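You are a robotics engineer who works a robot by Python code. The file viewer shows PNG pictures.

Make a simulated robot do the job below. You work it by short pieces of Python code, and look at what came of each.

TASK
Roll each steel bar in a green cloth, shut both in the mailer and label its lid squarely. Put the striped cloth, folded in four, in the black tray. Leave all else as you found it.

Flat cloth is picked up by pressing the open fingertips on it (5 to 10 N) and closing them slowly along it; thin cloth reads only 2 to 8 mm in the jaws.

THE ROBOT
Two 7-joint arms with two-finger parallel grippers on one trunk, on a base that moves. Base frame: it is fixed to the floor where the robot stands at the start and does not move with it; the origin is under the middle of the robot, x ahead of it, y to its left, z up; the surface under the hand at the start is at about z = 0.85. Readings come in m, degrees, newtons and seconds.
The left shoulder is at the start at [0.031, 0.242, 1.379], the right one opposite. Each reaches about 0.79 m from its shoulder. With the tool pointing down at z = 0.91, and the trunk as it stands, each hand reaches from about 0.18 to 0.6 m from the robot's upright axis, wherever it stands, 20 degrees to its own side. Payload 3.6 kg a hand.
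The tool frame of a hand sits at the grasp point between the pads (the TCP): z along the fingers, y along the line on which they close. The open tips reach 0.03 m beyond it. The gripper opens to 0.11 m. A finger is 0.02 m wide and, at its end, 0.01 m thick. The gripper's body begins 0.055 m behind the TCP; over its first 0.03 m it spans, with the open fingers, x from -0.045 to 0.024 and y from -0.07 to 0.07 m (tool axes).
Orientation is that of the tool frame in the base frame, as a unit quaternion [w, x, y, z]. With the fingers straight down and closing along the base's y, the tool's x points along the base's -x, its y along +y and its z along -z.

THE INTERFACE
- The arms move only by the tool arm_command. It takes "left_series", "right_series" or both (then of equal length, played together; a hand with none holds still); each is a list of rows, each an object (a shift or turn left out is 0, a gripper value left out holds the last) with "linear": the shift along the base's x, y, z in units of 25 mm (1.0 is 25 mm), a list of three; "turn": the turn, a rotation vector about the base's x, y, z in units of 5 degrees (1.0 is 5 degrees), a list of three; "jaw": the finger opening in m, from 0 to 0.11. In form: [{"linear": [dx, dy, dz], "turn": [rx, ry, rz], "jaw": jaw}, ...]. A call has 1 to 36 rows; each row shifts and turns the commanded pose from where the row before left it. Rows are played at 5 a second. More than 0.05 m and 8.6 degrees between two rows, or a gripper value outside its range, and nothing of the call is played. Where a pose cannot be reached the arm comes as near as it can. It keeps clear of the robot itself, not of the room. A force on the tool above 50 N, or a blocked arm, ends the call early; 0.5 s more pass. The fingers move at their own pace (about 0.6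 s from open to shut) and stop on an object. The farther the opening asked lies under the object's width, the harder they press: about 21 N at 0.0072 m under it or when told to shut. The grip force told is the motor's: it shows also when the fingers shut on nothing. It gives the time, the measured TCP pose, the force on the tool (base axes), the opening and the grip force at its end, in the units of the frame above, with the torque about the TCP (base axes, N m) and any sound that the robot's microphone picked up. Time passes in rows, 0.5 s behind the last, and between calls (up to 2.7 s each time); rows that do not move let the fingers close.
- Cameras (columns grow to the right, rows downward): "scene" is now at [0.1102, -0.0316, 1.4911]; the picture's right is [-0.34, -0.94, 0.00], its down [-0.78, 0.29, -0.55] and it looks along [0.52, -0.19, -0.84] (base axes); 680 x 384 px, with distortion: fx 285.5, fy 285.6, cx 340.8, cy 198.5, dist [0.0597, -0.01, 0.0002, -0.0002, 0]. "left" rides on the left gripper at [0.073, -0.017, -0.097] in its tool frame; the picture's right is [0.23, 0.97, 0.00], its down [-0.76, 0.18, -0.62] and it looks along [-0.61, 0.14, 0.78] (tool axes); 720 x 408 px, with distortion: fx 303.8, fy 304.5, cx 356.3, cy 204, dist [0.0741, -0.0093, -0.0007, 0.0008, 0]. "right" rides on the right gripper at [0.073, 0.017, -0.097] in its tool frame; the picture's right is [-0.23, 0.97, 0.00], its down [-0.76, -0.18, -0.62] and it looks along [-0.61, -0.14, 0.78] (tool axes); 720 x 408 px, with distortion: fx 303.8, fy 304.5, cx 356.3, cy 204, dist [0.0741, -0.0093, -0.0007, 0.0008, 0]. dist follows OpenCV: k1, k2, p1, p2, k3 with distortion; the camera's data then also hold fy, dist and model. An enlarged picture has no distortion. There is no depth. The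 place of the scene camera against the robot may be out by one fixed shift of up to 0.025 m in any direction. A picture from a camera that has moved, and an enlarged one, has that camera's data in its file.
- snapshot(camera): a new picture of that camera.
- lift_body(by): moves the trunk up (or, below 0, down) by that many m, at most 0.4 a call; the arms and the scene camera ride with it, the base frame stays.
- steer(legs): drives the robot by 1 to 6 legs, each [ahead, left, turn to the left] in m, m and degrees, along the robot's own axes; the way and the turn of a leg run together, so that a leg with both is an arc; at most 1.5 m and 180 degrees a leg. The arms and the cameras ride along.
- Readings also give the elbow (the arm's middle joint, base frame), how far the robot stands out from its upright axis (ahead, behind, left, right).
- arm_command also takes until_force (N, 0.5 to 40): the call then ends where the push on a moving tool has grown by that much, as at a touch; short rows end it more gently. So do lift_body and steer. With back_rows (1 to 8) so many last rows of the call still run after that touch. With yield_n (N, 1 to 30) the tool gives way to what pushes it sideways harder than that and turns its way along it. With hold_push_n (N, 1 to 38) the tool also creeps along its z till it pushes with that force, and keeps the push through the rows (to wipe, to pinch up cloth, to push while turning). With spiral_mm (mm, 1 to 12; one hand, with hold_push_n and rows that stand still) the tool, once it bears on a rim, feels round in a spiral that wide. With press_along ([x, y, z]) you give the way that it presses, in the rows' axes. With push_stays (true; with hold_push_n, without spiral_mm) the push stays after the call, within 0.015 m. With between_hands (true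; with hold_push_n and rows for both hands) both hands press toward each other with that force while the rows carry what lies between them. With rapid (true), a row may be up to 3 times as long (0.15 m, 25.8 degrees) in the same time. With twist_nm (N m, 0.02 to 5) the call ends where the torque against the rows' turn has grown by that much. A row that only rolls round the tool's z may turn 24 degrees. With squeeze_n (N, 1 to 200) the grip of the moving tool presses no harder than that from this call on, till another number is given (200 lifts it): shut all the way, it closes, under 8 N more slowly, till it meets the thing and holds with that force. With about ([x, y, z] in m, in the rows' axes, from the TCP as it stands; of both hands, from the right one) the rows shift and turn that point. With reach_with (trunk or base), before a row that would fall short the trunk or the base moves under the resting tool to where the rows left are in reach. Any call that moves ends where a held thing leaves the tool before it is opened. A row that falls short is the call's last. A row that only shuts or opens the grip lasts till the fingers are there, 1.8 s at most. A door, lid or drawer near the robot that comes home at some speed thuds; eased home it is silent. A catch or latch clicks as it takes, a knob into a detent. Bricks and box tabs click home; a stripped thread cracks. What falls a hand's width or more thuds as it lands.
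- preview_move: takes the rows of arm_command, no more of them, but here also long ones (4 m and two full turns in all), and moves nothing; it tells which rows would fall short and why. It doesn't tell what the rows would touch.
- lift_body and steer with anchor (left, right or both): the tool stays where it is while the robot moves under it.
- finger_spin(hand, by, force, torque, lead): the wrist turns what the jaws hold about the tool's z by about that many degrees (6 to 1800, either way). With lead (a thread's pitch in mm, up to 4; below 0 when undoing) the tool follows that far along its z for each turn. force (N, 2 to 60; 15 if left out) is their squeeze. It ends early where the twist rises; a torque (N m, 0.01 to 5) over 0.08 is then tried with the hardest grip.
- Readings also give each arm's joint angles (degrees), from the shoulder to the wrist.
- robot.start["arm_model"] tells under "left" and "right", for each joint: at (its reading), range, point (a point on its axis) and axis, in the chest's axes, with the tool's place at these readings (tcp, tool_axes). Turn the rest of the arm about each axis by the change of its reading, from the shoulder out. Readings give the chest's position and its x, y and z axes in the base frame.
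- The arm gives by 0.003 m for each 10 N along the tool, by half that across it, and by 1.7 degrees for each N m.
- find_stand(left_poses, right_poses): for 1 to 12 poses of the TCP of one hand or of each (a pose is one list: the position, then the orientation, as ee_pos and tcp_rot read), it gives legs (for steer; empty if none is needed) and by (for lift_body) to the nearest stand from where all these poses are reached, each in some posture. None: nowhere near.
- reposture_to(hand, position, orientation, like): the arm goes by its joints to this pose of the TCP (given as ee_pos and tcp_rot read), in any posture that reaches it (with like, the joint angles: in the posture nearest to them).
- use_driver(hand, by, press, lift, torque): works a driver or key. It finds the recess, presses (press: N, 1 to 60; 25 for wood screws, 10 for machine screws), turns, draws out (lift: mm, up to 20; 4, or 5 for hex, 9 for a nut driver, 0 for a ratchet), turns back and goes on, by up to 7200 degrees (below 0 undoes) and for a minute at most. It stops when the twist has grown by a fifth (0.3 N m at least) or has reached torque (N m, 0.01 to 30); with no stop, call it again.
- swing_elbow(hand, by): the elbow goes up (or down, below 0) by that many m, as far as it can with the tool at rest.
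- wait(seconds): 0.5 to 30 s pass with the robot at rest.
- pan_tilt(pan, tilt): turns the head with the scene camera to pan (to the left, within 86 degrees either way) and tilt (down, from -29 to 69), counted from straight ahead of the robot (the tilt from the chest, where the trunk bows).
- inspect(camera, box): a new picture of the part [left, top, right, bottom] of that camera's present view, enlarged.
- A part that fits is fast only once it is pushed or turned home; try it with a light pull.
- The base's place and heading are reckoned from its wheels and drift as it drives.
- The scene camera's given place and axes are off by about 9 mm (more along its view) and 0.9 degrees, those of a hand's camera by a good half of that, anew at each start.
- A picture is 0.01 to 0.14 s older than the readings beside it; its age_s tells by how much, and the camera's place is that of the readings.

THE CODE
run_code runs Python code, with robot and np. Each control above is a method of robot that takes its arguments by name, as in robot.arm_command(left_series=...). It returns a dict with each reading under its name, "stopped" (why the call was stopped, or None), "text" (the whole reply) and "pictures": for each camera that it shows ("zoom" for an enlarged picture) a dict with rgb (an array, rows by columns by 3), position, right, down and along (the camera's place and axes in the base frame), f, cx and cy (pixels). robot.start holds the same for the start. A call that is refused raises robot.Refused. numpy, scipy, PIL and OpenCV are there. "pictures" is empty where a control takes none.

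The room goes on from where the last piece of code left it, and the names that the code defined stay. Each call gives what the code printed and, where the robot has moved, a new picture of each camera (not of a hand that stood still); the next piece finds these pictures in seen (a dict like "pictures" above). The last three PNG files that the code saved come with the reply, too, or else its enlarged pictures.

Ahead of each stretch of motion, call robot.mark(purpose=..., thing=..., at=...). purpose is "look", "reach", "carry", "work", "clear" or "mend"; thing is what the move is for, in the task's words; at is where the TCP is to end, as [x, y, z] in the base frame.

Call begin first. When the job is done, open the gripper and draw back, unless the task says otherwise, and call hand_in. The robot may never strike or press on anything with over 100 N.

Request:
begin()

```text
The code runs in /workdir/runs/start0.
t: 0.0
left_ee_pos: [0.5396, 0.1388, 1.1313]
left_tcp_rot: [0.0, 0.001, 1.0, -0.002]
left_contact_force: [0.4, 0.4, -0.9]
left_ft_torque: [-0.01, 0.0, 0.02]
left_opening: 0.11
left_gripper_force: 0.1
left_joint angles: [51.3, -22.6, 13.5, 71.4, 42.9, -160.5, 65.8]
left_elbow: [0.2735, 0.1303, 1.2132]
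right_ee_pos: [0.4525, -0.2527, 1.1655]
right_tcp_rot: [-0.001, 0.0, 1.0, -0.001]
right_contact_force: [0.5, 0.8, 0.8]
right_ft_torque: [0.03, 0.0, -0.02]
right_opening: 0.1101
right_gripper_force: 0.1
right_joint angles: [94.8, 50.0, -98.5, 102.3, -120.4, 100.6, -158.9]
right_elbow: [0.2537, -0.4618, 1.3857]
trunk travel left (down, up): [-0.493, 0.27]
robot x, y, heading: [-0.0009, 0.0027, 0.1]
stands out: [0.596, 0.27, 0.311, 0.532]
chest position: [0.0109, 0.0003, 1.3792]
chest axes: [[0.9995, 0.0, -0.0305], [0.0, 1.0, 0.0001], [0.0305, -0.0001, 0.9995]]
head pan, tilt: [-20.2, 56.7]
at 0 s; pictures: scene, right, left
```

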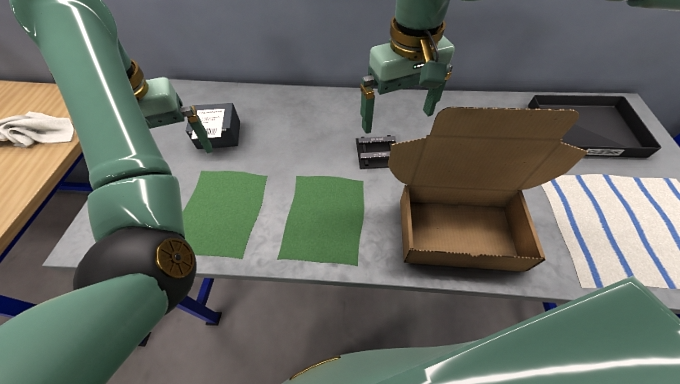

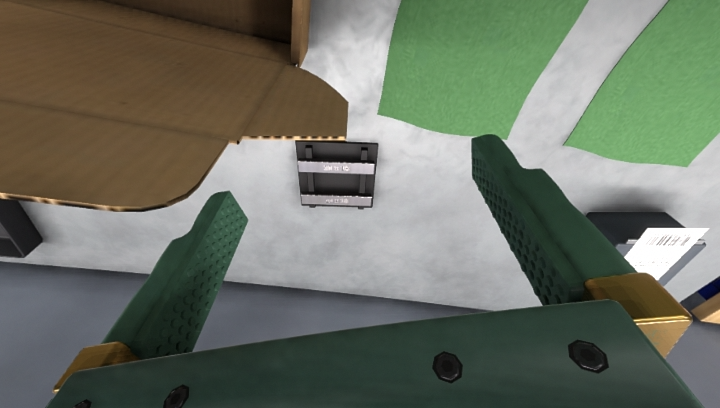

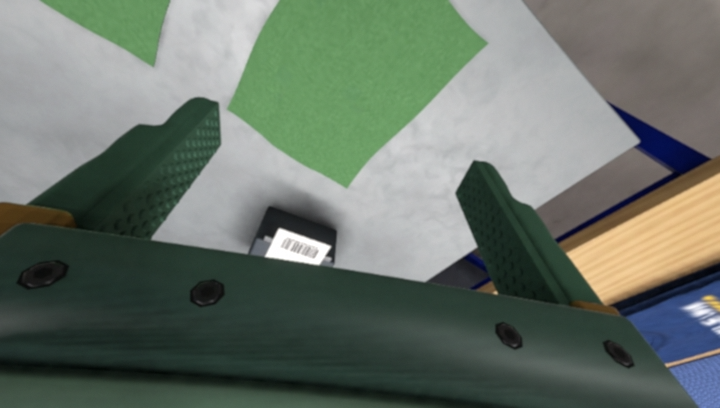

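```python
import numpy as np, cv2, json
from PIL import Image
print(robot.start.keys())
for k,v in robot.start['pictures'].items():
    print(k,{a:(b if a!='rgb' else b.shape) for a,b in v.items()})
print(robot.start['arm_model'])
r1=robot.inspect(camera='scene',box=[340,90,620,290])
r2=robot.inspect(camera='scene',box=[160,80,400,280])
r3=robot.inspect(camera='right',box=[270,120,410,230])
print(r1['text'])
```

```text
dict_keys(['stopped', 'text', 't', 'left_ee_pos', 'left_tcp_rot', 'left_contact_force', 'left_ft_torque', 'left_opening', 'left_gripper_force', 'left_joint angles', 'left_elbow', 'right_ee_pos', 'right_tcp_rot', 'right_contact_force', 'right_ft_torque', 'right_opening', 'right_gripper_force', 'right_joint angles', 'right_elbow', 'trunk travel left (down, up)', 'robot x, y, heading', 'stands out', 'chest position', 'chest axes', 'head pan, tilt', 'pictures', 'arm_model'])
scene {'position': array([ 0.1102, -0.0316,  1.4911]), 'right': array([-0.345 , -0.9386,  0.    ]), 'down': array([-0.7844,  0.2883, -0.5492]), 'along': array([ 0.5155, -0.1895, -0.8357]), 'f': 285.5, 'cx': 340.8, 'cy': 198.5, 'fy': 285.6, 'dist': array([ 0.0597, -0.01  ,  0.0002, -0.0002,  0.    ]), 'model': 'radial', 'age_s': 0.02, 'rgb': (384, 680, 3)}
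right {'position': array([ 0.379 , -0.2368,  1.2611]), 'right': array([0.2268, 0.9739, 0.0016]), 'down': array([ 0.7621, -0.1785,  0.6225]), 'along': array([ 0.6065, -0.14  , -0.7826]), 'f': 303.8, 'cx': 356.3, 'cy': 204.0, 'fy': 304.5, 'dist': array([ 0.0741, -0.0093, -0.0007,  0.0008,  0.    ]), 'model': 'radial', 'age_s': 0.043, 'rgb': (408, 720, 3)}
left {'position': array([0.4674, 0.1212, 1.2268]), 'right': array([-0.226 ,  0.9741,  0.0014]), 'down': array([0.7625, 0.1759, 0.6226]), 'along': array([ 0.6063,  0.1418, -0.7825]), 'f': 303.8, 'cx': 356.3, 'cy': 204.0, 'fy': 304.5, 'dist': array([ 0.0741, -0.0093, -0.0007,  0.0008,  0.    ]), 'model': 'radial', 'age_s': 0.042, 'rgb': (408, 720, 3)}
{'left': {'at': [51.34, -22.61, 13.46, 71.4, 42.92, -160.53, 65.79], 'range': [[-66.0, 170.0], [-23.0, 147.0], [-147.0, 147.0], [2.0, 144.0], [-164.0, 164.0], [-164.0, 164.0], [-172.0, 172.0]], 'point': [[0.0193, 0.1739, 0.0002], [0.0193, 0.2419, 0.0002], [0.0868, 0.2059, -0.0537], [0.2641, 0.1282, -0.1591], [0.358, 0.123, -0.137], [0.5288, 0.1389, -0.0423], [0.5304, 0.1389, -0.0973]], 'axis': [[0.0, -1.0, 0.0001], [0.6243, 0.0001, 0.7812], [-0.7211, 0.3846, 0.5762], [-0.1468, -0.8977, 0.4154], [-0.8717, -0.0811, -0.4833], [-0.8048, -0.3544, 0.4761], [-0.0302, -0.0001, 0.9995]], 'slides': [False, False, False, False, False, False, False], 'tcp': [0.5345, 0.1389, -0.2322], 'tool_axes': [[-0.9996, 0.0009, -0.0302], [0.0009, 1.0, 0.0001], [0.0302, 0.0001, -0.9995]]}, 'right': {'at': [94.84, 49.95, -98.53, 102.35, -120.44, 100.64, -158.89], 'range': [[-66.0, 170.0], [-23.0, 147.0], [-147.0, 147.0], [2.0, 144.0], [-164.0, 164.0], [-164.0, 164.0], [-172.0, 172.0]], 'point': [[0.0193, -0.1735, 0.0003], [0.0193, -0.2415, 0.0003], [0.0793, -0.3132, 0.0054], [0.2417, -0.4618, 0.0149], [0.3212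, -0.4073, 0.0073], [0.441, -0.2535, -0.011], [0.4427, -0.2535, -0.0659]], 'axis': [[0.0, -1.0, 0.0001], [0.0848, -0.0001, -0.9964], [0.6411, -0.7655, 0.0547], [0.0292, 0.0956, 0.995], [0.6121, 0.7853, -0.0934], [-0.2967, 0.8076, -0.5098], [0.0305, -0.0004, -0.9995]], 'slides': [False, False, False, False, False, False, False], 'tcp': [0.4468, -0.2535, -0.2009], 'tool_axes': [[-0.9995, -0.0003, -0.0305], [-0.0003, 1.0, -0.0004], [0.0305, -0.0004, -0.9995]]}}
1.94 times; it has an f, cx and cy of its own
at 0 s; pictures: 002_zoom.png, 003_zoom.png, 004_zoom.png
```

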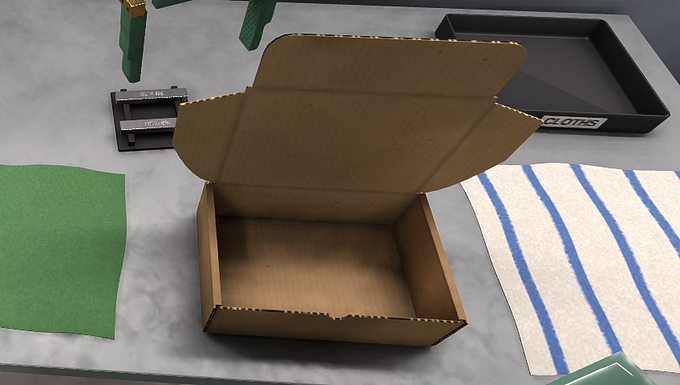

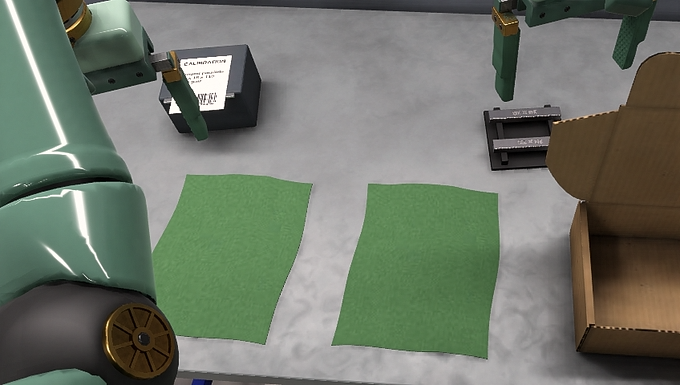

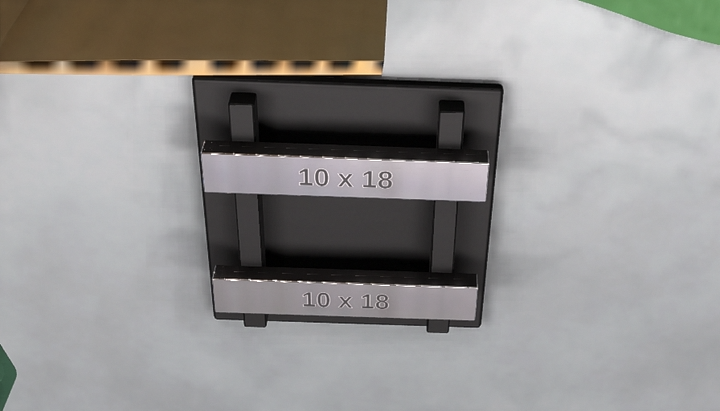

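```python
from scipy.spatial.transform import Rotation as Rot
def Kd(p):
    K=np.array([[p['f'],0,p['cx']],[0,p.get('fy',p['f']),p['cy']],[0,0,1.]])
    d=np.array(p.get('dist',np.zeros(5)),float) if p.get('dist') is not None else np.zeros(5)
    return K,d
def Rc(p): return np.array([p['right'],p['down'],p['along']]).T
def ray(p,uv):
    K,d=Kd(p)
    n=cv2.undistortPointsIter(np.array([[uv]],float),K,d,None,None,(3,100,1e-9))[0,0]
    v=Rc(p)@np.array([n[0],n[1],1.]);return np.array(p['position']),v/np.linalg.norm(v)
def onz(p,uv,z):
    o,v=ray(p,uv);return o+v*(z-o[2])/v[2]
def proj(p,X):
    K,d=Kd(p);X=np.atleast_2d(np.array(X,float))
    c=(X-np.array(p['position']))@Rc(p)
    return cv2.projectPoints(c,np.zeros(3),np.zeros(3),K,d)[0].reshape(-1,2)
def tri(*obs):
    A=np.zeros((3,3));b=np.zeros(3)
    for p,uv in obs:
        o,v=ray(p,uv);M=np.eye(3)-np.outer(v,v);A+=M;b+=M@o
    X=np.linalg.solve(A,b)
    res=[np.linalg.norm(np.cross(X-ray(p,uv)[0],ray(p,uv)[1])) for p,uv in obs]
    return X,np.round(res,4)
def ortho(p,z,x0,x1,y0,y1,s=1500,name=None,grid=0.05):
    # top view: up = +x, left=+y
    xs=np.arange(x1,x0,-1/s);ys=np.arange(y1,y0,-1/s)
    Y,X=np.meshgrid(ys,xs);P=np.c_[X.ravel(),Y.ravel(),np.full(X.size,z)]
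    K,d=Kd(p);c=(P-np.array(p['position']))@Rc(p)
    xn=c[:,0]/c[:,2];yn=c[:,1]/c[:,2];r2=xn**2+yn**2
    k=1+d[0]*r2+d[1]*r2**2
    xd=xn*k+2*d[2]*xn*yn+d[3]*(r2+2*xn**2);yd=yn*k+d[2]*(r2+2*yn**2)+2*d[3]*xn*yn
    u=(K[0,0]*xd+K[0,2]);v=(K[1,1]*yd+K[1,2]);bad=(c[:,2]<=0)|(r2>4);u[bad]=-9;v[bad]=-9
    im=cv2.remap(np.ascontiguousarray(p['rgb']),u.reshape(X.shape).astype('f4'),v.reshape(X.shape).astype('f4'),cv2.INTER_CUBIC)
    raw=im.copy()
    if grid:
        ov=im.copy()
        for x in np.arange(np.ceil(x0/grid)*grid,x1,grid):
            r=int(round((x1-x)*s));cv2.line(ov,(0,r),(im.shape[1],r),(255,0,0),1);cv2.putText(im,'%.2f'%x,(2,r-2),0,0.4,(255,255,0),1)
        for y in np.arange(np.ceil(y0/grid)*grid,y1,grid):
            c_=int(round((y1-y)*s));cv2.line(ov,(c_,0),(c_,im.shape[0]),(255,0,0),1);cv2.putText(im,'%.2f'%y,(c_+2,12),0,0.4,(255,255,0),1)
        im=cv2.addWeighted(im,0.7,ov,0.3,0)
    if name: Image.fromarray(im).save(name)
    return raw
np.set_printoptions(precision=4,suppress=True)
S0=robot.start['pictures']
ortho(S0['scene'],0.85,0.05,0.85,-1.1,0.5,900,'o1.png',0.1)
ortho(S0['right'],0.85,0.1,0.85,-0.7,0.4,1000,'o2.png',0.1)
ortho(S0['left'],0.85,0.1,0.85,-0.4,0.6,1000,'o3.png',0.1)
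```

```text
at 0 s; pictures: o1.png, o2.png, o3.png
```

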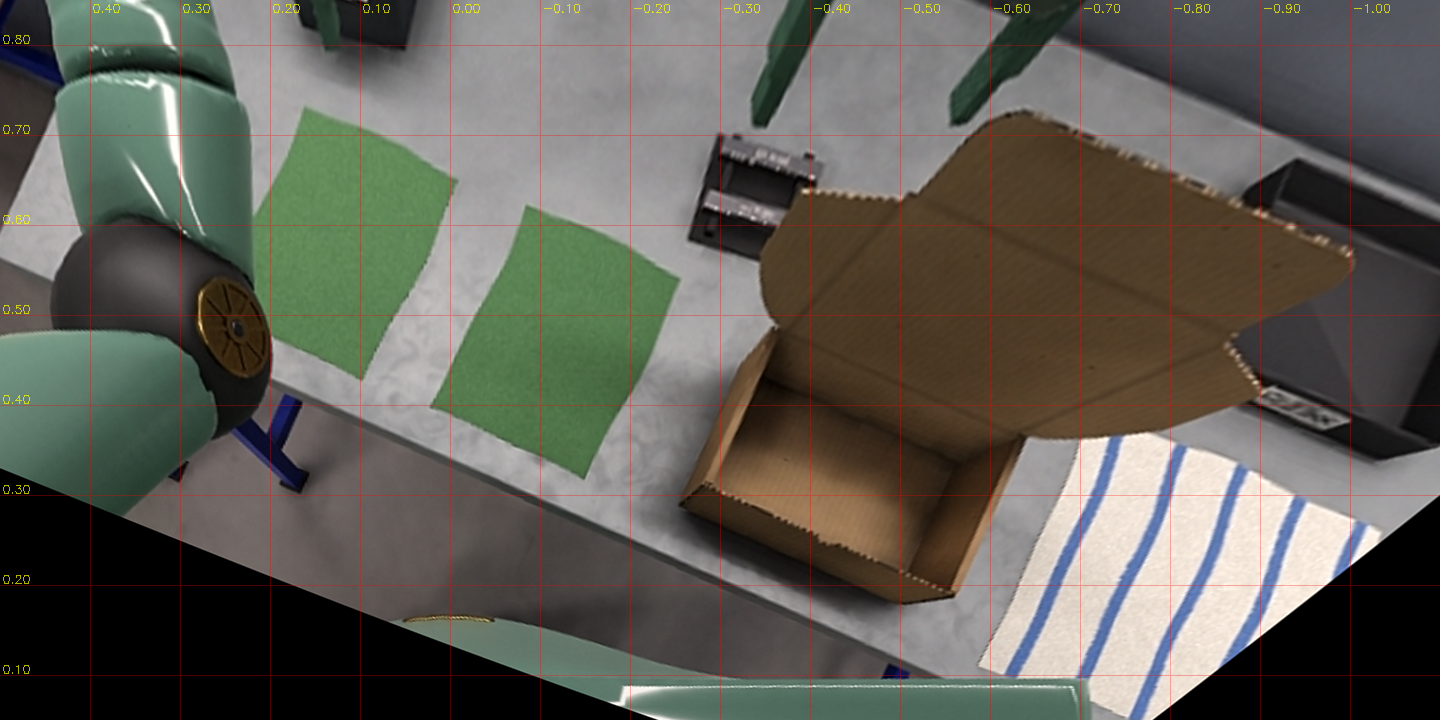

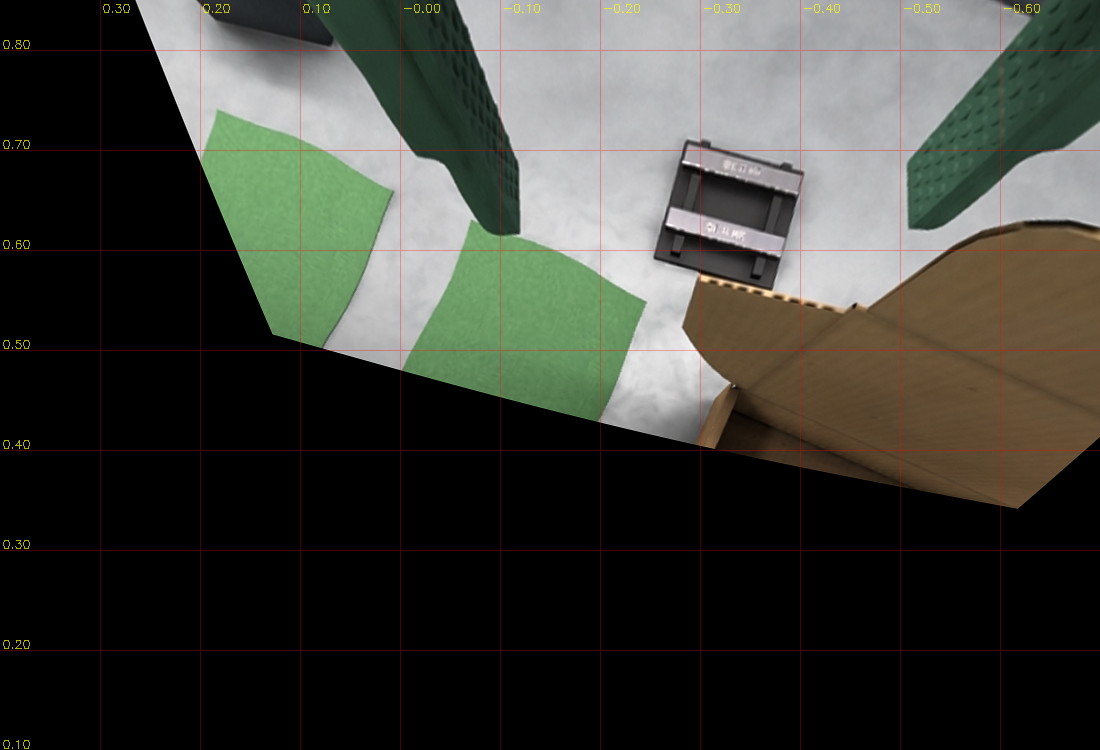

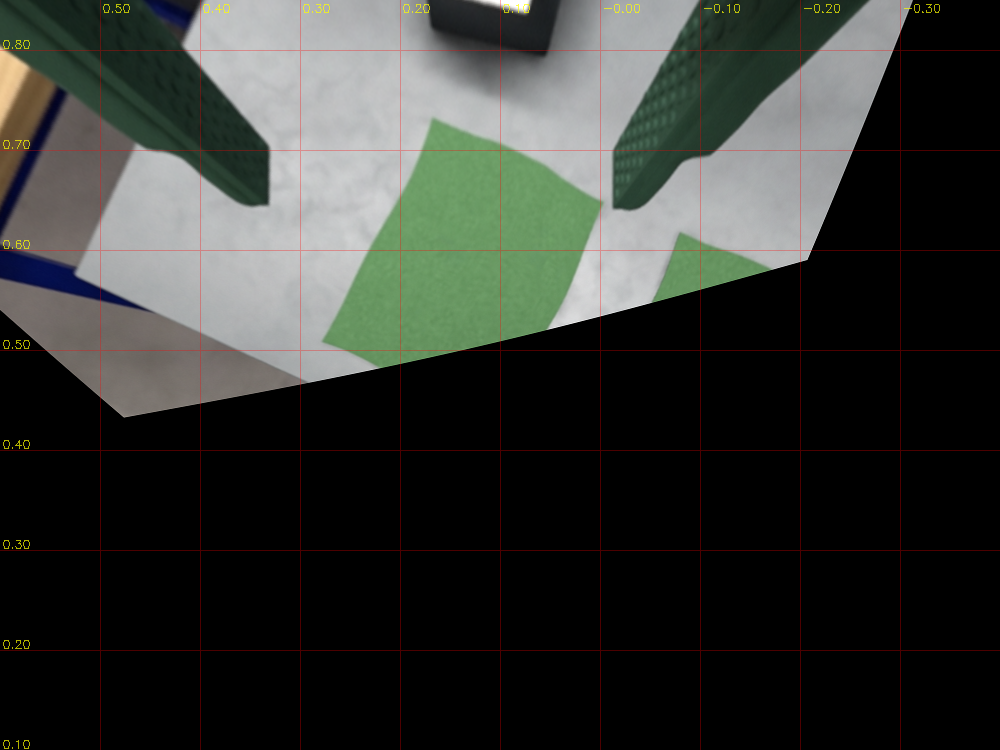

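```python
Z={}
Z['lab_s']=robot.inspect(camera='scene',box=[160,90,273,154])['pictures']['zoom']
Z['lab_r']=robot.inspect(camera='right',box=[570,190,720,300])['pictures']['zoom']
Z['lab_l']=robot.inspect(camera='left',box=[230,195,360,275])['pictures']['zoom']
```

```text
at 0 s; pictures: 005_zoom.png, 006_zoom.png, 007_zoom.png
```

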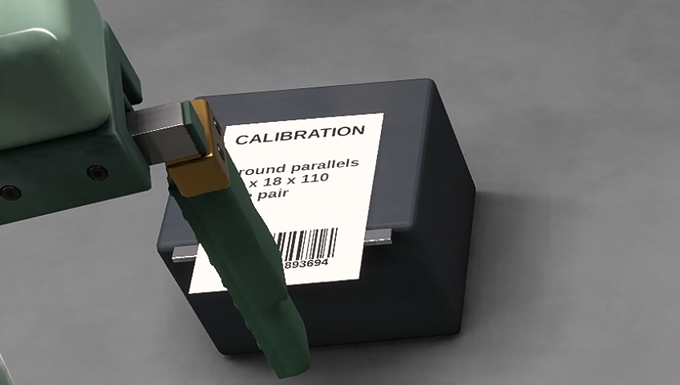

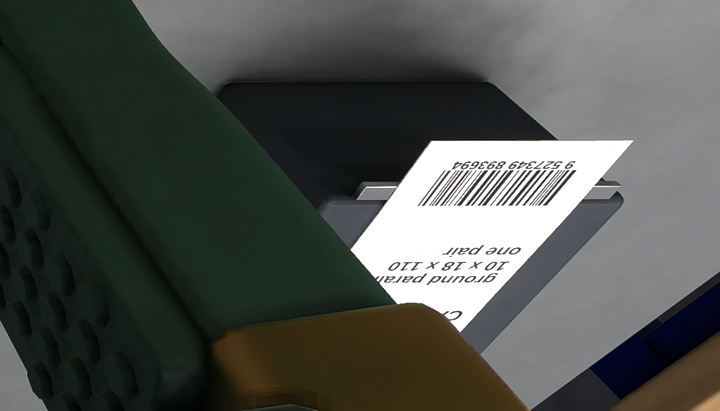

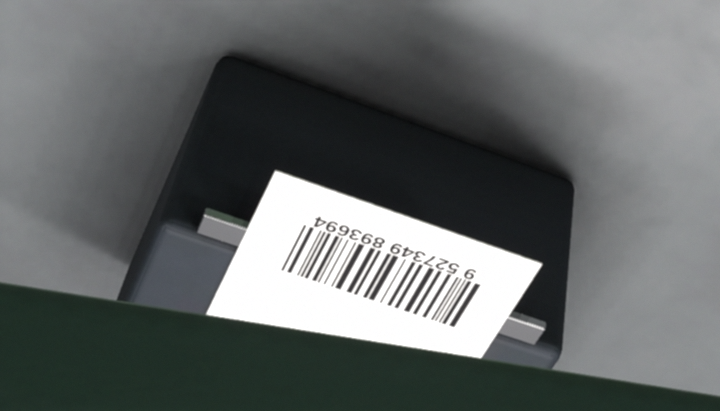

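```python
Z['box_s1']=robot.inspect(camera='scene',box=[385,175,565,280])['pictures']['zoom']
Z['box_s2']=robot.inspect(camera='scene',box=[380,90,600,215])['pictures']['zoom']
Z['box_r']=robot.inspect(camera='right',box=[0,0,390,220])['pictures']['zoom']
```

```text
at 0 s; pictures: 008_zoom.png, 009_zoom.png, 010_zoom.png
```

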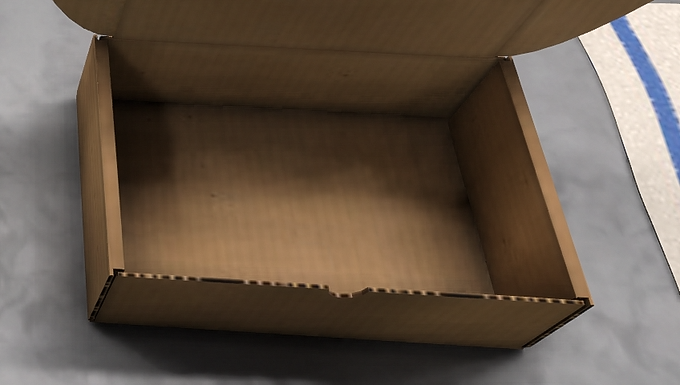

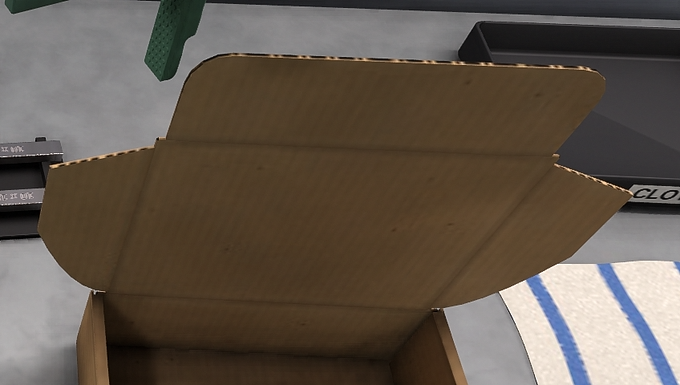

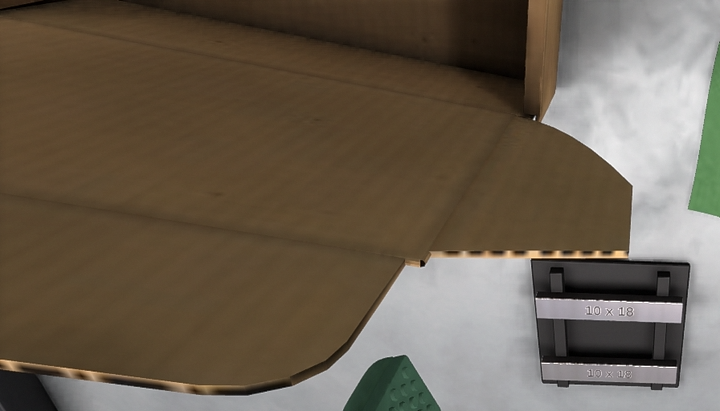

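```python
def green_mask(rgb):
    a=rgb.astype(int)
    return ((a[...,1]-a[...,0]>22)&(a[...,1]-a[...,2]>28)&(a[...,1]>70)).astype('u1')
s,r,l=S0['scene'],S0['right'],S0['left']
# cloth corners
print('c1 far-left',tri((s,(201.5,171)),(r,(688,166)),(l,(347,187))))
print('c1 far-right',tri((s,(267,176)),(r,(563,144.5)),(l,(227.5,108))))
print('c2 far-left',tri((s,(296,175.5)),(l,(155,66))))
print('c2 far-right',tri((s,(364,180.5)),(r,(378,114))))
# label
ls,lr,ll=Z['lab_s'],Z['lab_r'],Z['lab_l']
print('label near right',tri((ls,(359,279)),(lr,(432,141)),(ll,(275,170))))
print('label near left',tri((ls,(189,293)),(lr,(633,140)),(ll,(542,263))))
# box
b1,b2,br=Z['box_s1'],Z['box_s2'],Z['box_r']
print('hinge left',tri((b2,(101,291)),(br,(532,119))))
print('lid top left',tri((b2,(157,139)),(br,(425,265))))
print('dust tip top left',tri((b2,(50,166)),(br,(629,255))))
print('dust tip low left',tri((b2,(38,232)),(br,(632,186))))
print('floor back left',tri((b1,(114,101)),(br,(526,79))))
print('tuck top left',tri((b2,(232,54)),(br,(245,392))))
```

```text
c1 far-left (array([0.719 , 0.162 , 0.8669]), array([0.0072, 0.005 , 0.0042]))
c1 far-right (array([ 0.6454, -0.0026,  0.8592]), array([0.0064, 0.0064, 0.0043]))
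c2 far-left (array([ 0.6218, -0.0828,  0.8458]), array([0.0038, 0.0038]))
c2 far-right (array([ 0.5347, -0.2487,  0.8685]), array([0.0075, 0.0075]))
label near right (array([0.7559, 0.0813, 0.9358]), array([0.0064, 0.0056, 0.0037]))
label near left (array([0.7712, 0.1528, 0.9376]), array([0.006 , 0.0048, 0.0036]))
hinge left (array([ 0.4452, -0.3231,  0.9237]), array([0.0072, 0.0072]))
lid top left (array([ 0.4557, -0.3412,  1.0698]), array([0.0042, 0.0042]))
dust tip top left (array([ 0.468 , -0.269 ,  1.0633]), array([0.0059, 0.0059]))
dust tip low left (array([ 0.4675, -0.2697,  0.9952]), array([0.0062, 0.0062]))
floor back left (array([ 0.4357, -0.3383,  0.8493]), array([0.0097, 0.0097]))
tuck top left (array([ 0.4698, -0.3959,  1.112 ]), array([0.0014, 0.0014]))
at 0 s; pictures: none, as the robot has not moved
```

```python
def q2R(q): return Rot.from_quat([q[1],q[2],q[3],q[0]]).as_matrix()
def R2q(R):
    q=Rot.from_matrix(R).as_quat();return [float(q[3]),float(q[0]),float(q[1]),float(q[2])]
def Rz(d): return Rot.from_euler('z',d,degrees=True).as_matrix()
def Rax(a,d): return Rot.from_rotvec(np.array(a,float)/np.linalg.norm(a)*np.radians(d)).as_matrix()
RD=np.diag([-1.,1,-1])
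# table edge
e=[onz(s,p,0.85) for p in [(44,265),(200,274),(400,285.5),(560,296)]]
print(np.array(e))
e=np.array(e);k=np.polyfit(e[:,1],e[:,0],1);print(k,np.degrees(np.arctan(k[0])))
e2=np.array([onz(l,p,0.85) for p in [(640,145),(522,0)]]);print(e2,np.degrees(np.arctan2(*(e2[0]-e2[1])[:2])))
print('foot',onz(s,(215,323),0),onz(s,(190,310),0),onz(s,(145,345),0), onz(s,(205,290),0))
zr=r3['pictures']['zoom']
for z in (0.87,0.88):
    for nm,pts in (('near',[(203,153),(488,162),(486,201),(205,192)]),('far',[(213,280),(477,288),(475,321),(214,313)])):
        P=np.array([onz(zr,p,z) for p in pts]);d=P[1]-P[0]
        print(z,nm,P.mean(0),np.linalg.norm(d),np.linalg.norm(P[2]-P[3]),np.linalg.norm(P[3]-P[0]),np.degrees(np.arctan2(d[1],d[0]))-90)
for nm,P in (('near bar',[0.60,-0.32,0.89]),('far bar',[0.66,-0.335,0.89])):
    for yaw in (-90,90):
        try: print(nm,yaw,robot.find_stand(right_poses=[P+R2q(Rz(-14+yaw)@RD)])['text'])
        except Exception as ex: print(ex)
```

```text
[[ 0.5676  0.5057  0.85  ]
 [ 0.424   0.1914  0.85  ]
 [ 0.243  -0.2207  0.85  ]
 [ 0.1107 -0.5303  0.85  ]]
[0.4408 0.3423] 23.7893063092645
[[0.5798 0.5297 0.85  ]
 [0.4679 0.2924 0.85  ]] 25.247435208913902
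foot [0.5693 0.4402 0.    ] [0.6728 0.546  0.    ] [0.5891 0.7413 0.    ] [0.7458 0.4705 0.    ]
0.87 near [ 0.6076 -0.3201  0.87  ] 0.11214583328356033 0.11334256821033126 0.018091675517049863 -15.251988134510427
0.87 far [ 0.6677 -0.337   0.87  ] 0.11282827634332926 0.11410856219302151 0.018047296840811848 -15.354937380143909
0.88 near [ 0.6018 -0.3179  0.88  ] 0.109278386766466 0.11044452248774542 0.01762909112643232 -15.251988134510398
0.88 far [ 0.6603 -0.3345  0.88  ] 0.1099433805022828 0.11119093084060468 0.017585847164493552 -15.354937380143923
near bar -90 legs: [[0.075, 0.0, 0.0]]
by: -0.2
near bar 90 legs: [[0.075, 0.0, 0.0]]
by: -0.2
far bar -90 legs: [[0.075, 0.0, 0.0]]
by: -0.3
far bar 90 legs: [[0.075, 0.0, 0.0]]
by: -0.3
at 0 s; pictures: scene
```

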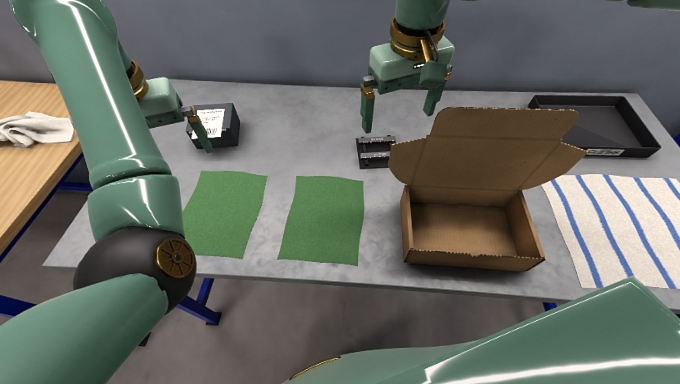

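```python
TH=-24.2
U=np.array([np.cos(np.radians(TH)),np.sin(np.radians(TH)),0]);V=np.array([-U[1],U[0],0]);ZZ=np.array([0,0,1.])
def W(u,v,z): return u*U+v*V+z*ZZ
def T(p): p=np.array(p);return np.array([p@U,p@V,p[2]])
for x in (0.3,0.5,0.55,0.6,0.65,0.7,0.75,0.8):
    for y in (-0.25,0.0):
        rr=robot.find_stand(right_poses=[[x,y,0.88]+R2q(Rz(90)@RD)])
        print(x,y,rr['text'].replace('\n',' ')[:80])
for P in ([0.602,-0.318,.88],[0.66,-0.3345,.88]): print(T(P))
rr=robot.find_stand(right_poses=[list(W(0.85,-0.7,0.9))+R2q(Rz(TH)@RD)]);print(rr['text'])
rr=robot.find_stand(right_poses=[list(W(0.95,0.0,0.9))+R2q(Rz(TH)@RD)]);print(rr['text'])
rr=robot.preview_move(right_series=[{'linear':[8,-3,-10],'turn':[0,0,15]}]);print(rr['text'])
```

```text
0.3 -0.25 legs: [] by: 0.0
0.3 0.0 legs: [] by: 0.0
0.5 -0.25 legs: [] by: -0.2
0.5 0.0 legs: [] by: -0.3
0.55 -0.25 legs: [[0.075, 0.0, 0.0]] by: -0.1
0.55 0.0 legs: [[0.075, 0.0, 0.0]] by: -0.2
0.6 -0.25 legs: [[0.075, 0.0, 0.0]] by: -0.2
0.6 0.0 legs: [[0.15, 0.075, 0.0]] by: -0.1
0.65 -0.25 legs: [[0.075, 0.0, 0.0]] by: -0.3
0.65 0.0 legs: [[0.15, 0.075, 0.0]] by: -0.2
0.7 -0.25 legs: [[0.225, 0.0, 0.0]] by: -0.1
0.7 0.0 legs: [[0.225, 0.0, 0.0]] by: -0.2
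0.75 -0.25 legs: [[0.225, 0.0, 0.0]] by: -0.2
0.75 0.0 legs: [[0.225, 0.15, 0.0]] by: -0.2
0.8 -0.25 legs: [[0.225, 0.0, 0.0], [0.0, 0.0, 15.0]] by: -0.2
0.8 0.0 legs: [[0.3, 0.15, 0.0]] by: -0.2
[ 0.6795 -0.0433  0.88  ]
[ 0.7391 -0.0346  0.88  ]
legs: [[0.0, -0.525, 0.0]]
by: -0.2
legs: [[0.225, 0.0, 0.0], [0.0, 0.0, 30.0]]
by: -0.2
right hand would fall short: row 1 (row 1: joint 7 at its end (1 is at the shoulder); short by 0.264 m and 60.0 degrees; the last pose is in reach with the trunk moved by -0.3 m; with reach_with the robot looks for a place from which the rows are in reach)
at 0 s; pictures: scene
```

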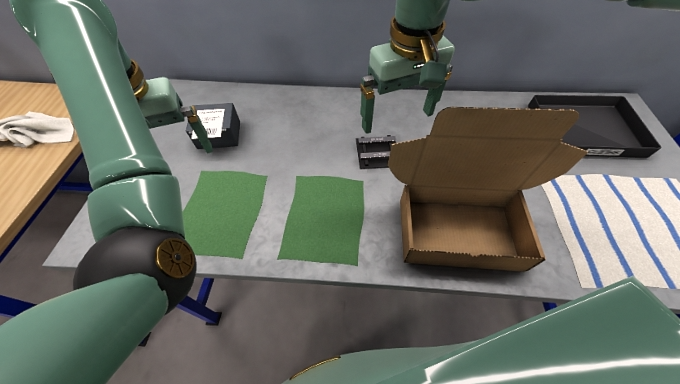

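```python
from scipy.optimize import least_squares
AM=robot.start['arm_model']
def fk(h,q,chest=None):
    m=AM[h];Rr=np.eye(3);t=np.zeros(3);pts=[]
    for i in range(7):
        p=np.array(m['point'][i]);pts.append(Rr@p+t)
        Ri=Rax(m['axis'][i],q[i]-m['at'][i])
        t=Rr@(p-Ri@p)+t;Rr=Rr@Ri
    P=Rr@np.array(m['tcp'])+t;Rt=Rr@np.array(m['tool_axes']).T
    pts=np.array(pts)
    if chest is not None:
        c,C=chest;P=C@P+c;Rt=C@Rt;pts=pts@C.T+c
    return P,Rt,pts
def chest_of(rd): return np.array(rd['chest position']),np.array(rd['chest axes']).T
st=robot.start
for h in ('left','right'):
    P,Rt,pts=fk(h,st[h+'_joint angles'],chest_of(st));print(P,st[h+'_ee_pos'],pts[3],st[h+'_elbow']);print(pts)
def ik(h,P,Rt,chest,q0,w=0.002,elbow=None):
    lo,hi=np.array(AM[h]['range']).T
    q0=np.clip(np.array(q0,float),lo+2.01,hi-2.01)
    def f(q):
        p,Rr,pts=fk(h,q,chest)
        e=[(p-P)*10,Rot.from_matrix(Rr@Rt.T).as_rotvec()*2,w*np.radians(q-q0)]
        if elbow is not None: e.append(0.05*(pts[3]-elbow))
        return np.concatenate(e)
    o=least_squares(f,q0,bounds=(lo+2,hi-2),x_scale=50,max_nfev=80)
    p,Rr,pts=fk(h,o.x,chest)
    return o.x,np.linalg.norm(p-P),np.degrees(Rot.from_matrix(Rr@Rt.T).magnitude()),pts
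def chest_at(u,v,dz,pitch=1.75,fwd=0.011,head=None):
    Rb=Rz(TH if head is None else head)
    return W(u,v,1.379+dz)+Rb@np.array([fwd,0,0]),Rb@Rax([0,1,0],pitch)
def RT(yaw): return Rz(TH+yaw)@RD
for (bu,bv,dz) in ((0.12,0.22,-0.2),(0.15,0.22,-0.15),(0.17,0.22,-0.1)):
    ch=chest_at(bu,bv,dz)
    for nm,P,Rt in (('near',W(0.68,-0.043,0.895),RT(-81)),('far',W(0.739,-0.035,0.895),RT(-81)),('c2n',W(0.37,0.085,0.88),RT(-90)),('c2f',W(0.63,0.085,0.88),RT(-90)),('c1',W(0.53,0.357,0.88),RT(-90)),('box',W(0.46,-0.24,0.89),RT(-90))):
        q,ep,er,pts=ik('right',P,Rt,ch,st['right_joint angles'])
        print(bu,dz,nm,q.round(0),round(ep,3),round(er,1),'el',T(pts[3]),'wr',T(pts[5]))
```

```text
[0.5379 0.1394 1.1304] [0.5396, 0.1388, 1.1313] [0.2699 0.1286 1.2119] [0.2735, 0.1303, 1.2132]
[[0.0302 0.1742 1.3788]
 [0.0302 0.2422 1.3788]
 [0.096  0.2062 1.3229]
 [0.2699 0.1286 1.2119]
 [0.3645 0.1234 1.2311]
 [0.5381 0.1395 1.3204]
 [0.538  0.1394 1.2653]]
[ 0.4515 -0.2535  1.1646] [0.4525, -0.2527, 1.1655] [ 0.2527 -0.4617  1.3865] [0.2537, -0.4618, 1.3857]
[[ 0.0302 -0.1732  1.3789]
 [ 0.0302 -0.2412  1.3789]
 [ 0.0903 -0.313   1.3821]
 [ 0.2527 -0.4617  1.3865]
 [ 0.3321 -0.4073  1.3765]
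 [ 0.4515 -0.2537  1.3546]
 [ 0.4515 -0.2537  1.2997]]
0.12 -0.2 near [  81.   33.  -89.   65. -126.   98.  -97.] 0.0 0.0 el [ 0.4228 -0.1683  1.1294] wr [ 0.6799 -0.043   1.085 ]
0.12 -0.2 far [  83.   15.  -92.   28. -119.   97. -115.] 0.0 0.0 el [ 0.4558 -0.0731  1.1318] wr [ 0.7389 -0.035   1.085 ]
0.12 -0.2 c2n [  58.   41.  -82.  139. -161.  123.  -38.] 0.0 0.0 el [ 0.3646 -0.2028  1.0395] wr [0.3699 0.0849 1.07  ]
0.12 -0.2 c2f [  76.   25.  -84.   78. -136.  103.  -69.] 0.0 0.0 el [ 0.4346 -0.1266  1.0991] wr [0.6299 0.085  1.07  ]
0.12 -0.2 c1 [  73.  -15.  -86.   61. -145.  108.  -49.] 0.0 0.0 el [0.4295 0.0859 1.0855] wr [0.5299 0.357  1.07  ]
0.12 -0.2 box [  86.   86. -103.  110. -122.   87.  -90.] 0.0 0.0 el [ 0.1994 -0.3308  1.1675] wr [ 0.4599 -0.24    1.08  ]
0.15 -0.15 near [  75.   37.  -88.   72. -128.   93.  -91.] 0.0 0.0 el [ 0.4364 -0.1847  1.1512] wr [ 0.6799 -0.043   1.085 ]
0.15 -0.15 far [  77.   23.  -90.   45. -123.   91. -104.] 0.0 0.0 el [ 0.4698 -0.1158  1.1545] wr [ 0.7389 -0.035   1.085 ]
0.15 -0.15 c2n [  61.   41.  -99.  138. -162.  108.  -24.] 0.0 0.0 el [ 0.3974 -0.2023  1.0931] wr [0.3699 0.0849 1.07  ]
0.15 -0.15 c2f [  68.   27.  -84.   83. -141.  100.  -65.] 0.0 0.0 el [ 0.4488 -0.1363  1.1149] wr [0.6299 0.085  1.07  ]
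0.15 -0.15 c1 [  65.  -14.  -87.   64. -151.  106.  -46.] 0.0 0.0 el [0.445  0.0815 1.0964] wr [0.5299 0.3569 1.07  ]
0.15 -0.15 box [  81.   87. -108.  112. -123.   75.  -84.] 0.0 0.0 el [ 0.2195 -0.332   1.2123] wr [ 0.4599 -0.24    1.08  ]
0.17 -0.1 near [  68.   37.  -88.   73. -130.   87.  -87.] 0.0 0.0 el [ 0.4451 -0.1869  1.1743] wr [ 0.6799 -0.043   1.085 ]
0.17 -0.1 far [  72.   24.  -89.   48. -124.   86.  -99.] 0.0 0.0 el [ 0.4789 -0.1228  1.1772] wr [ 0.7389 -0.035   1.085 ]
0.17 -0.1 c2n [  67.   36. -118.  134. -162.   92.   -9.] 0.0 0.0 el [ 0.4387 -0.183   1.1551] wr [0.37   0.0849 1.07  ]
0.17 -0.1 c2f [  61.   27.  -83.   83. -145.   95.  -62.] 0.0 0.0 el [ 0.4539 -0.1356  1.1342] wr [0.6299 0.085  1.07  ]
0.17 -0.1 c1 [  61.  -14.  -93.   62. -148.   97.  -40.] 0.0 0.0 el [0.4542 0.0837 1.1281] wr [0.5299 0.3569 1.07  ]
0.17 -0.1 box [  74.   86. -111.  110. -124.   64.  -78.] 0.0 0.0 el [ 0.2463 -0.3304  1.2531] wr [ 0.4599 -0.24    1.08  ]
at 0 s; pictures: none, as the robot has not moved
```

```python
rng=np.random.default_rng(0)
def ik_all(h,P,Rt,ch,n=24,elbow=None):
    lo,hi=np.array(AM[h]['range']).T;out=[]
    for i in range(n):
        q,ep,er,pts=ik(h,P,Rt,ch,rng.uniform(lo,hi),w=1e-4,elbow=elbow)
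        if ep<0.003 and er<1 and not any(np.abs(q-o[0]).max()<15 for o in out): out.append((q,pts))
    return out
for (bu,bv,dz,hd) in ((0.15,-0.05,-0.2,0),(0.12,0.0,-0.15,-20),(0.12,-0.1,-0.2,-10)):
    ch=chest_at(bu,bv,dz,head=TH+hd)
    print('stand',bu,bv,dz,hd)
    for yaw,q in ((-90,[75,35,88,70,125,-95,-90]),(90,[75,35,88,70,125,-95,90])):
      for nm,P,Rt in (('near',W(0.68,-0.043,0.895),RT(yaw+9)),('far',W(0.739,-0.035,0.895),RT(yaw+9)),('c2f',W(0.63,0.085,0.88),RT(yaw)),('c2n',W(0.37,0.085,0.88),RT(yaw)),('box',W(0.46,-0.24,0.89),RT(yaw)),('c1f',W(0.63,0.357,0.88),RT(yaw)),('c1n',W(0.37,0.357,0.88),RT(yaw))):
        q2,ep,er,pts=ik('left',P,Rt,ch,q)
        print(yaw,nm,q2.round(0),round(ep,3),round(er,1),'el',T(pts[3]))
```

```text
stand 0.15 -0.05 -0.2 0
-90 near [  53.  -21.  -14.   55.   52. -140.   -3.] 0.0 0.0 el [0.4232 0.0736 1.0198]
-90 far [  79.  -17.  -61.   11.   86. -100.  -23.] 0.004 1.0 el [0.4672 0.0753 1.1304]
-90 c2f [  47.   15.  -41.   87.  101. -148.   12.] 0.0 0.0 el [0.4139 0.2549 0.9794]
-90 c2n [  78.   38. -106.  142.   97. -102.   48.] 0.005 1.2 el [0.4347 0.3616 1.11  ]
-90 box [  72.  -21.  -90.   72.  106. -110.   38.] 0.002 0.5 el [0.4452 0.0528 1.0852]
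-90 c1f [  36.   31.   -6.   82.   96. -153.  -25.] 0.0 0.0 el [0.3574 0.3486 0.9729]
-90 c1n [ -32.   51.   28.  137.  108. -133.  -18.] 0.0 0.0 el [0.1004 0.4437 1.0099]
90 near [  54.  -21.  -12.   52.   48. -135.  170.] 0.01 2.6 el [0.4253 0.0745 1.0224]
90 far [  79.  -17.  -55.   11.   81. -101.  157.] 0.004 1.1 el [0.4672 0.0754 1.1303]
90 c2f [  35.  -21.    4.   87.   50. -162.  159.] 0.006 1.4 el [0.3637 0.0819 0.9495]
90 c2n [ -20.  -21.  -24.  142.   37. -162.  158.] 0.027 6.7 el [0.099  0.0691 0.9019]
90 box [  16.  -21.  -49.   94.   43. -121.  170.] 0.053 25.6 el [0.2707 0.0596 0.9093]
90 c1f [  36.   31.   -6.   82.   96. -153.  155.] 0.0 0.0 el [0.3574 0.3487 0.973 ]
90 c1n [ -32.   51.   28.  137.  108. -133.  162.] 0.0 0.0 el [0.1004 0.4437 1.0099]
stand 0.12 0.0 -0.15 -20
-90 near [  45.   -6.   -8.   65.   54. -139.    3.] 0.0 0.0 el [0.4371 0.1015 1.0224]
-90 far [  59.   -4.   -8.   39.   44. -118.  -13.] 0.0 0.0 el [0.4823 0.0988 1.0829]
-90 c2f [  28.   17.  -15.   95.   90. -155.   14.] 0.0 0.0 el [0.407  0.2403 0.9702]
-90 c2n [ -22.  -21.  -11.  142.   45. -162.   -9.] 0.005 0.8 el [0.1074 0.1373 0.9519]
-90 box [  42.  -19.  -49.   67.   71. -136.   36.] 0.0 0.0 el [0.3778 0.0316 1.0227]
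-90 c1f [  12.   29.   23.   94.   89. -154.  -25.] 0.0 0.0 el [0.3578 0.3451 0.9722]
-90 c1n [ -37.   11.   45.  142.   96. -148.  -27.] 0.0 0.0 el [0.0945 0.3524 0.9812]
90 near [  45.  -18.   12.   65.   28. -134.  167.] 0.0 0.0 el [0.4123 0.0535 1.0319]
90 far [  59.   -8.    5.   39.   31. -118.  162.] 0.0 0.0 el [0.4748 0.0834 1.0836]
90 c2f [  30.  -20.   24.   95.   30. -149.  145.] 0.0 0.0 el [0.355  0.0705 0.9807]
90 c2n [ -22.  -21.  -11.  142.   44. -161.  170.] 0.005 0.9 el [0.1069 0.1375 0.9521]
90 box [  21.  -21.  -31.   83.   37. -117.  170.] 0.042 21.2 el [0.3009 0.0578 0.9677]
90 c1f [  13.   29.   24.   94.   89. -155.  155.] 0.0 0.0 el [0.3583 0.3424 0.9711]
90 c1n [ -37.   11.   45.  142.   96. -148.  153.] 0.0 0.0 el [0.0945 0.3523 0.9812]
stand 0.12 -0.1 -0.2 -10
-90 near [  48.  -10.   -3.   69.   61. -156.    2.] 0.0 0.0 el [0.4199 0.0371 0.9862]
-90 far [  62.   -3.  -11.   43.   54. -129.  -15.] 0.0 0.0 el [0.4679 0.0599 1.0494]
-90 c2f [  41.   32.  -32.   93.  105. -145.    9.] 0.0 0.0 el [0.4079 0.2494 0.9837]
-90 c2n [  83.   60. -112.  142.   96.  -92.   33.] 0.021 5.4 el [0.4113 0.3534 1.1402]
-90 box [  57.   -4.  -71.   89.  105. -137.   52.] 0.0 0.0 el [0.4404 0.0406 1.0116]
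-90 c1f [  33.   28.   24.   78.   83. -162.  -38.] 0.0 0.0 el [0.3797 0.2595 0.962 ]
-90 c1n [ -40.   38.   49.  130.  112. -139.  -30.] 0.0 0.0 el [0.0912 0.3642 0.9925]
90 near [  49.  -21.   15.   69.   32. -147.  162.] 0.0 0.0 el [ 0.4052 -0.011   0.9998]
90 far [  62.  -10.    6.   43.   36. -129.  158.] 0.0 0.0 el [0.4603 0.0349 1.05  ]
90 c2f [  40.  -21.   29.   93.   32. -159.  137.] 0.0 0.0 el [0.3752 0.001  0.9613]
90 c2n [ -15.  -21.   -2.  142.   42. -162.  151.] 0.049 6.9 el [0.119  0.0314 0.8912]
90 box [  11.  -21.  -34.  103.   38. -133.  170.] 0.044 20.5 el [ 0.2404 -0.0047  0.9012]
90 c1f [  33.   28.   24.   78.   83. -162.  142.] 0.0 0.0 el [0.3797 0.2597 0.962 ]
90 c1n [ -40.   38.   49.  130.  112. -139.  150.] 0.0 0.0 el [0.0912 0.3642 0.9925]
at 0 s; pictures: none, as the robot has not moved
```

```python
for (bu,bv,dz,hd) in ((0.12,0.0,-0.15,-15),(0.14,-0.05,-0.15,-10)):
    ch=chest_at(bu,bv,dz,head=TH+hd)
    print('stand',bu,bv,dz,hd)
    for yaw,q in ((-90,[80,30,-100,80,100,-100,20]),(-90,[80,30,-100,80,-130,100,90]),(90,[80,30,-100,80,-130,100,-90])):
      for nm,P,Rt in (('near',W(0.68,-0.043,0.895),RT(yaw+9)),('far',W(0.739,-0.035,0.895),RT(yaw+9)),('c2f',W(0.63,0.085,0.88),RT(yaw)),('c2n',W(0.37,0.085,0.88),RT(yaw)),('box',W(0.46,-0.24,0.89),RT(yaw)),('c1f',W(0.63,0.357,0.88),RT(yaw)),('c1n',W(0.37,0.357,0.88),RT(yaw))):
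        q2,ep,er,pts=ik('left',P,Rt,ch,q)
        print(yaw,nm,q2.round(0),round(ep,3),round(er,1),'el',T(pts[3]))
```

```text
stand 0.12 0.0 -0.15 -15
-90 near [ 77.  12. -91.  55. 108. -94.   6.] 0.0 0.0 el [0.5116 0.1841 1.1471]
-90 far [ 77.  -6. -87.  11. 110. -91. -22.] 0.001 0.4 el [0.4848 0.0909 1.1542]
-90 c2f [ 74.  39. -94.  89. 103. -90.   4.] 0.0 0.0 el [0.4969 0.3295 1.1495]
-90 c2n [  68.   42. -107.  139.   84. -100.   58.] 0.0 0.0 el [0.4797 0.348  1.1211]
-90 box [ 74. -16. -97.  60. 105. -96.  33.] 0.0 0.0 el [0.4495 0.0439 1.1355]
-90 c1f [ 73.  73. -95.  90. 106. -79. -34.] 0.0 0.0 el [0.3943 0.4773 1.1873]
-90 c1n [  69.  107. -115.  140.   72.  -66.  -14.] 0.0 0.0 el [0.2263 0.5385 1.2438]
-90 near [  75.   12.  -87.   55. -132.   96.  129.] 0.0 0.0 el [0.51   0.1845 1.1412]
-90 far [  77.   -6.  -84.   11. -128.   92.  104.] 0.001 0.4 el [0.4848 0.0909 1.1542]
-90 c2f [  70.   39.  -87.   89. -135.   94.  128.] 0.0 0.0 el [0.4914 0.3311 1.1336]
-90 c2n [  60.   43.  -99.  139. -162.  107.  169.] 0.0 0.0 el [0.4637 0.3577 1.0966]
-90 box [  69.  -16.  -90.   60. -144.  102.  150.] 0.0 0.0 el [0.4436 0.0467 1.117 ]
-90 c1f [  72.   73.  -95.   90. -118.   79.  101.] 0.0 0.0 el [0.3942 0.4774 1.1871]
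-90 c1n [  75.  108. -120.  140. -144.   68.  127.] 0.0 0.0 el [0.2177 0.5391 1.2357]
90 near [  75.   12.  -87.   55. -132.   96.  -51.] 0.0 0.0 el [0.51   0.1845 1.1412]
90 far [  78.   -6.  -90.   11. -121.   91.  -76.] 0.001 0.4 el [0.4848 0.0908 1.1542]
90 c2f [  71.   39.  -88.   89. -135.   94.  -52.] 0.0 0.0 el [0.4921 0.331  1.1355]
90 c2n [  61.   43.  -99.  139. -162.  107.  -11.] 0.0 0.0 el [0.4637 0.3576 1.0966]
90 box [  69.  -16.  -90.   60. -144.  102.  -30.] 0.0 0.0 el [0.4436 0.0466 1.117 ]
90 c1f [  72.   73.  -95.   90. -118.   79.  -79.] 0.0 0.0 el [0.3942 0.4774 1.1871]
90 c1n [  75.  108. -120.  140. -144.   68.  -53.] 0.0 0.0 el [0.2177 0.5391 1.2357]
stand 0.14 -0.05 -0.15 -10
-90 near [ 76.  16. -91.  64. 107. -94.   7.] 0.0 0.0 el [0.5144 0.1862 1.1468]
-90 far [ 77.   5. -88.  36. 109. -94. -11.] 0.0 0.0 el [0.5102 0.1307 1.1482]
-90 c2f [ 74.  41. -94.  92. 102. -90.   0.] 0.0 0.0 el [0.4822 0.3207 1.1501]
-90 c2n [  90.   37. -133.  142.   75.  -78.   55.] 0.005 1.0 el [0.4988 0.3062 1.2018]
-90 box [ 74. -12. -99.  75. 104. -97.  38.] 0.0 0.0 el [0.4762 0.044  1.1335]
-90 c1f [ 72.  71. -93.  86. 108. -80. -42.] 0.0 0.0 el [0.3786 0.4445 1.1837]
-90 c1n [  70.  110. -114.  135.   78.  -64.  -29.] 0.0 0.0 el [0.1868 0.4949 1.2468]
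-90 near [  74.   16.  -88.   64. -133.   97.  129.] 0.0 0.0 el [0.5119 0.1867 1.1383]
-90 far [  77.    5.  -89.   36. -126.   93.  113.] 0.0 0.0 el [0.5105 0.1308 1.1492]
-90 c2f [  71.   41.  -89.   92. -135.   93.  125.] 0.0 0.0 el [0.4778 0.3218 1.1379]
-90 c2n [  68.   47. -109.  142. -159.   99.  170.] 0.005 1.0 el [0.4531 0.3543 1.1254]
-90 box [  67.  -11.  -90.   75. -148.  106.  153.] 0.0 0.0 el [0.4656 0.0486 1.103 ]
-90 c1f [  73.   71.  -94.   86. -117.   79.   93.] 0.0 0.0 el [0.379  0.4444 1.1848]
-90 c1n [  75.  111. -118.  135. -138.   67.  114.] 0.0 0.0 el [0.1799 0.4946 1.2396]
90 near [  74.   16.  -88.   64. -133.   97.  -51.] 0.0 0.0 el [0.5119 0.1866 1.1383]
90 far [  77.    5.  -89.   36. -126.   93.  -67.] 0.0 0.0 el [0.5105 0.1308 1.1492]
90 c2f [  71.   41.  -89.   92. -135.   93.  -55.] 0.0 0.0 el [0.4778 0.3217 1.1379]
90 c2n [  88.   39. -131.  142. -150.   80.    9.] 0.005 1.0 el [0.4944 0.3137 1.1926]
90 box [  67.  -11.  -90.   75. -148.  106.  -27.] 0.0 0.0 el [0.4656 0.0485 1.103 ]
90 c1f [  73.   71.  -94.   86. -117.   79.  -87.] 0.0 0.0 el [0.379  0.4444 1.1848]
90 c1n [  75.  111. -118.  135. -138.   67.  -66.] 0.0 0.0 el [0.1799 0.4946 1.2396]
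at 0 s; pictures: none, as the robot has not moved
```

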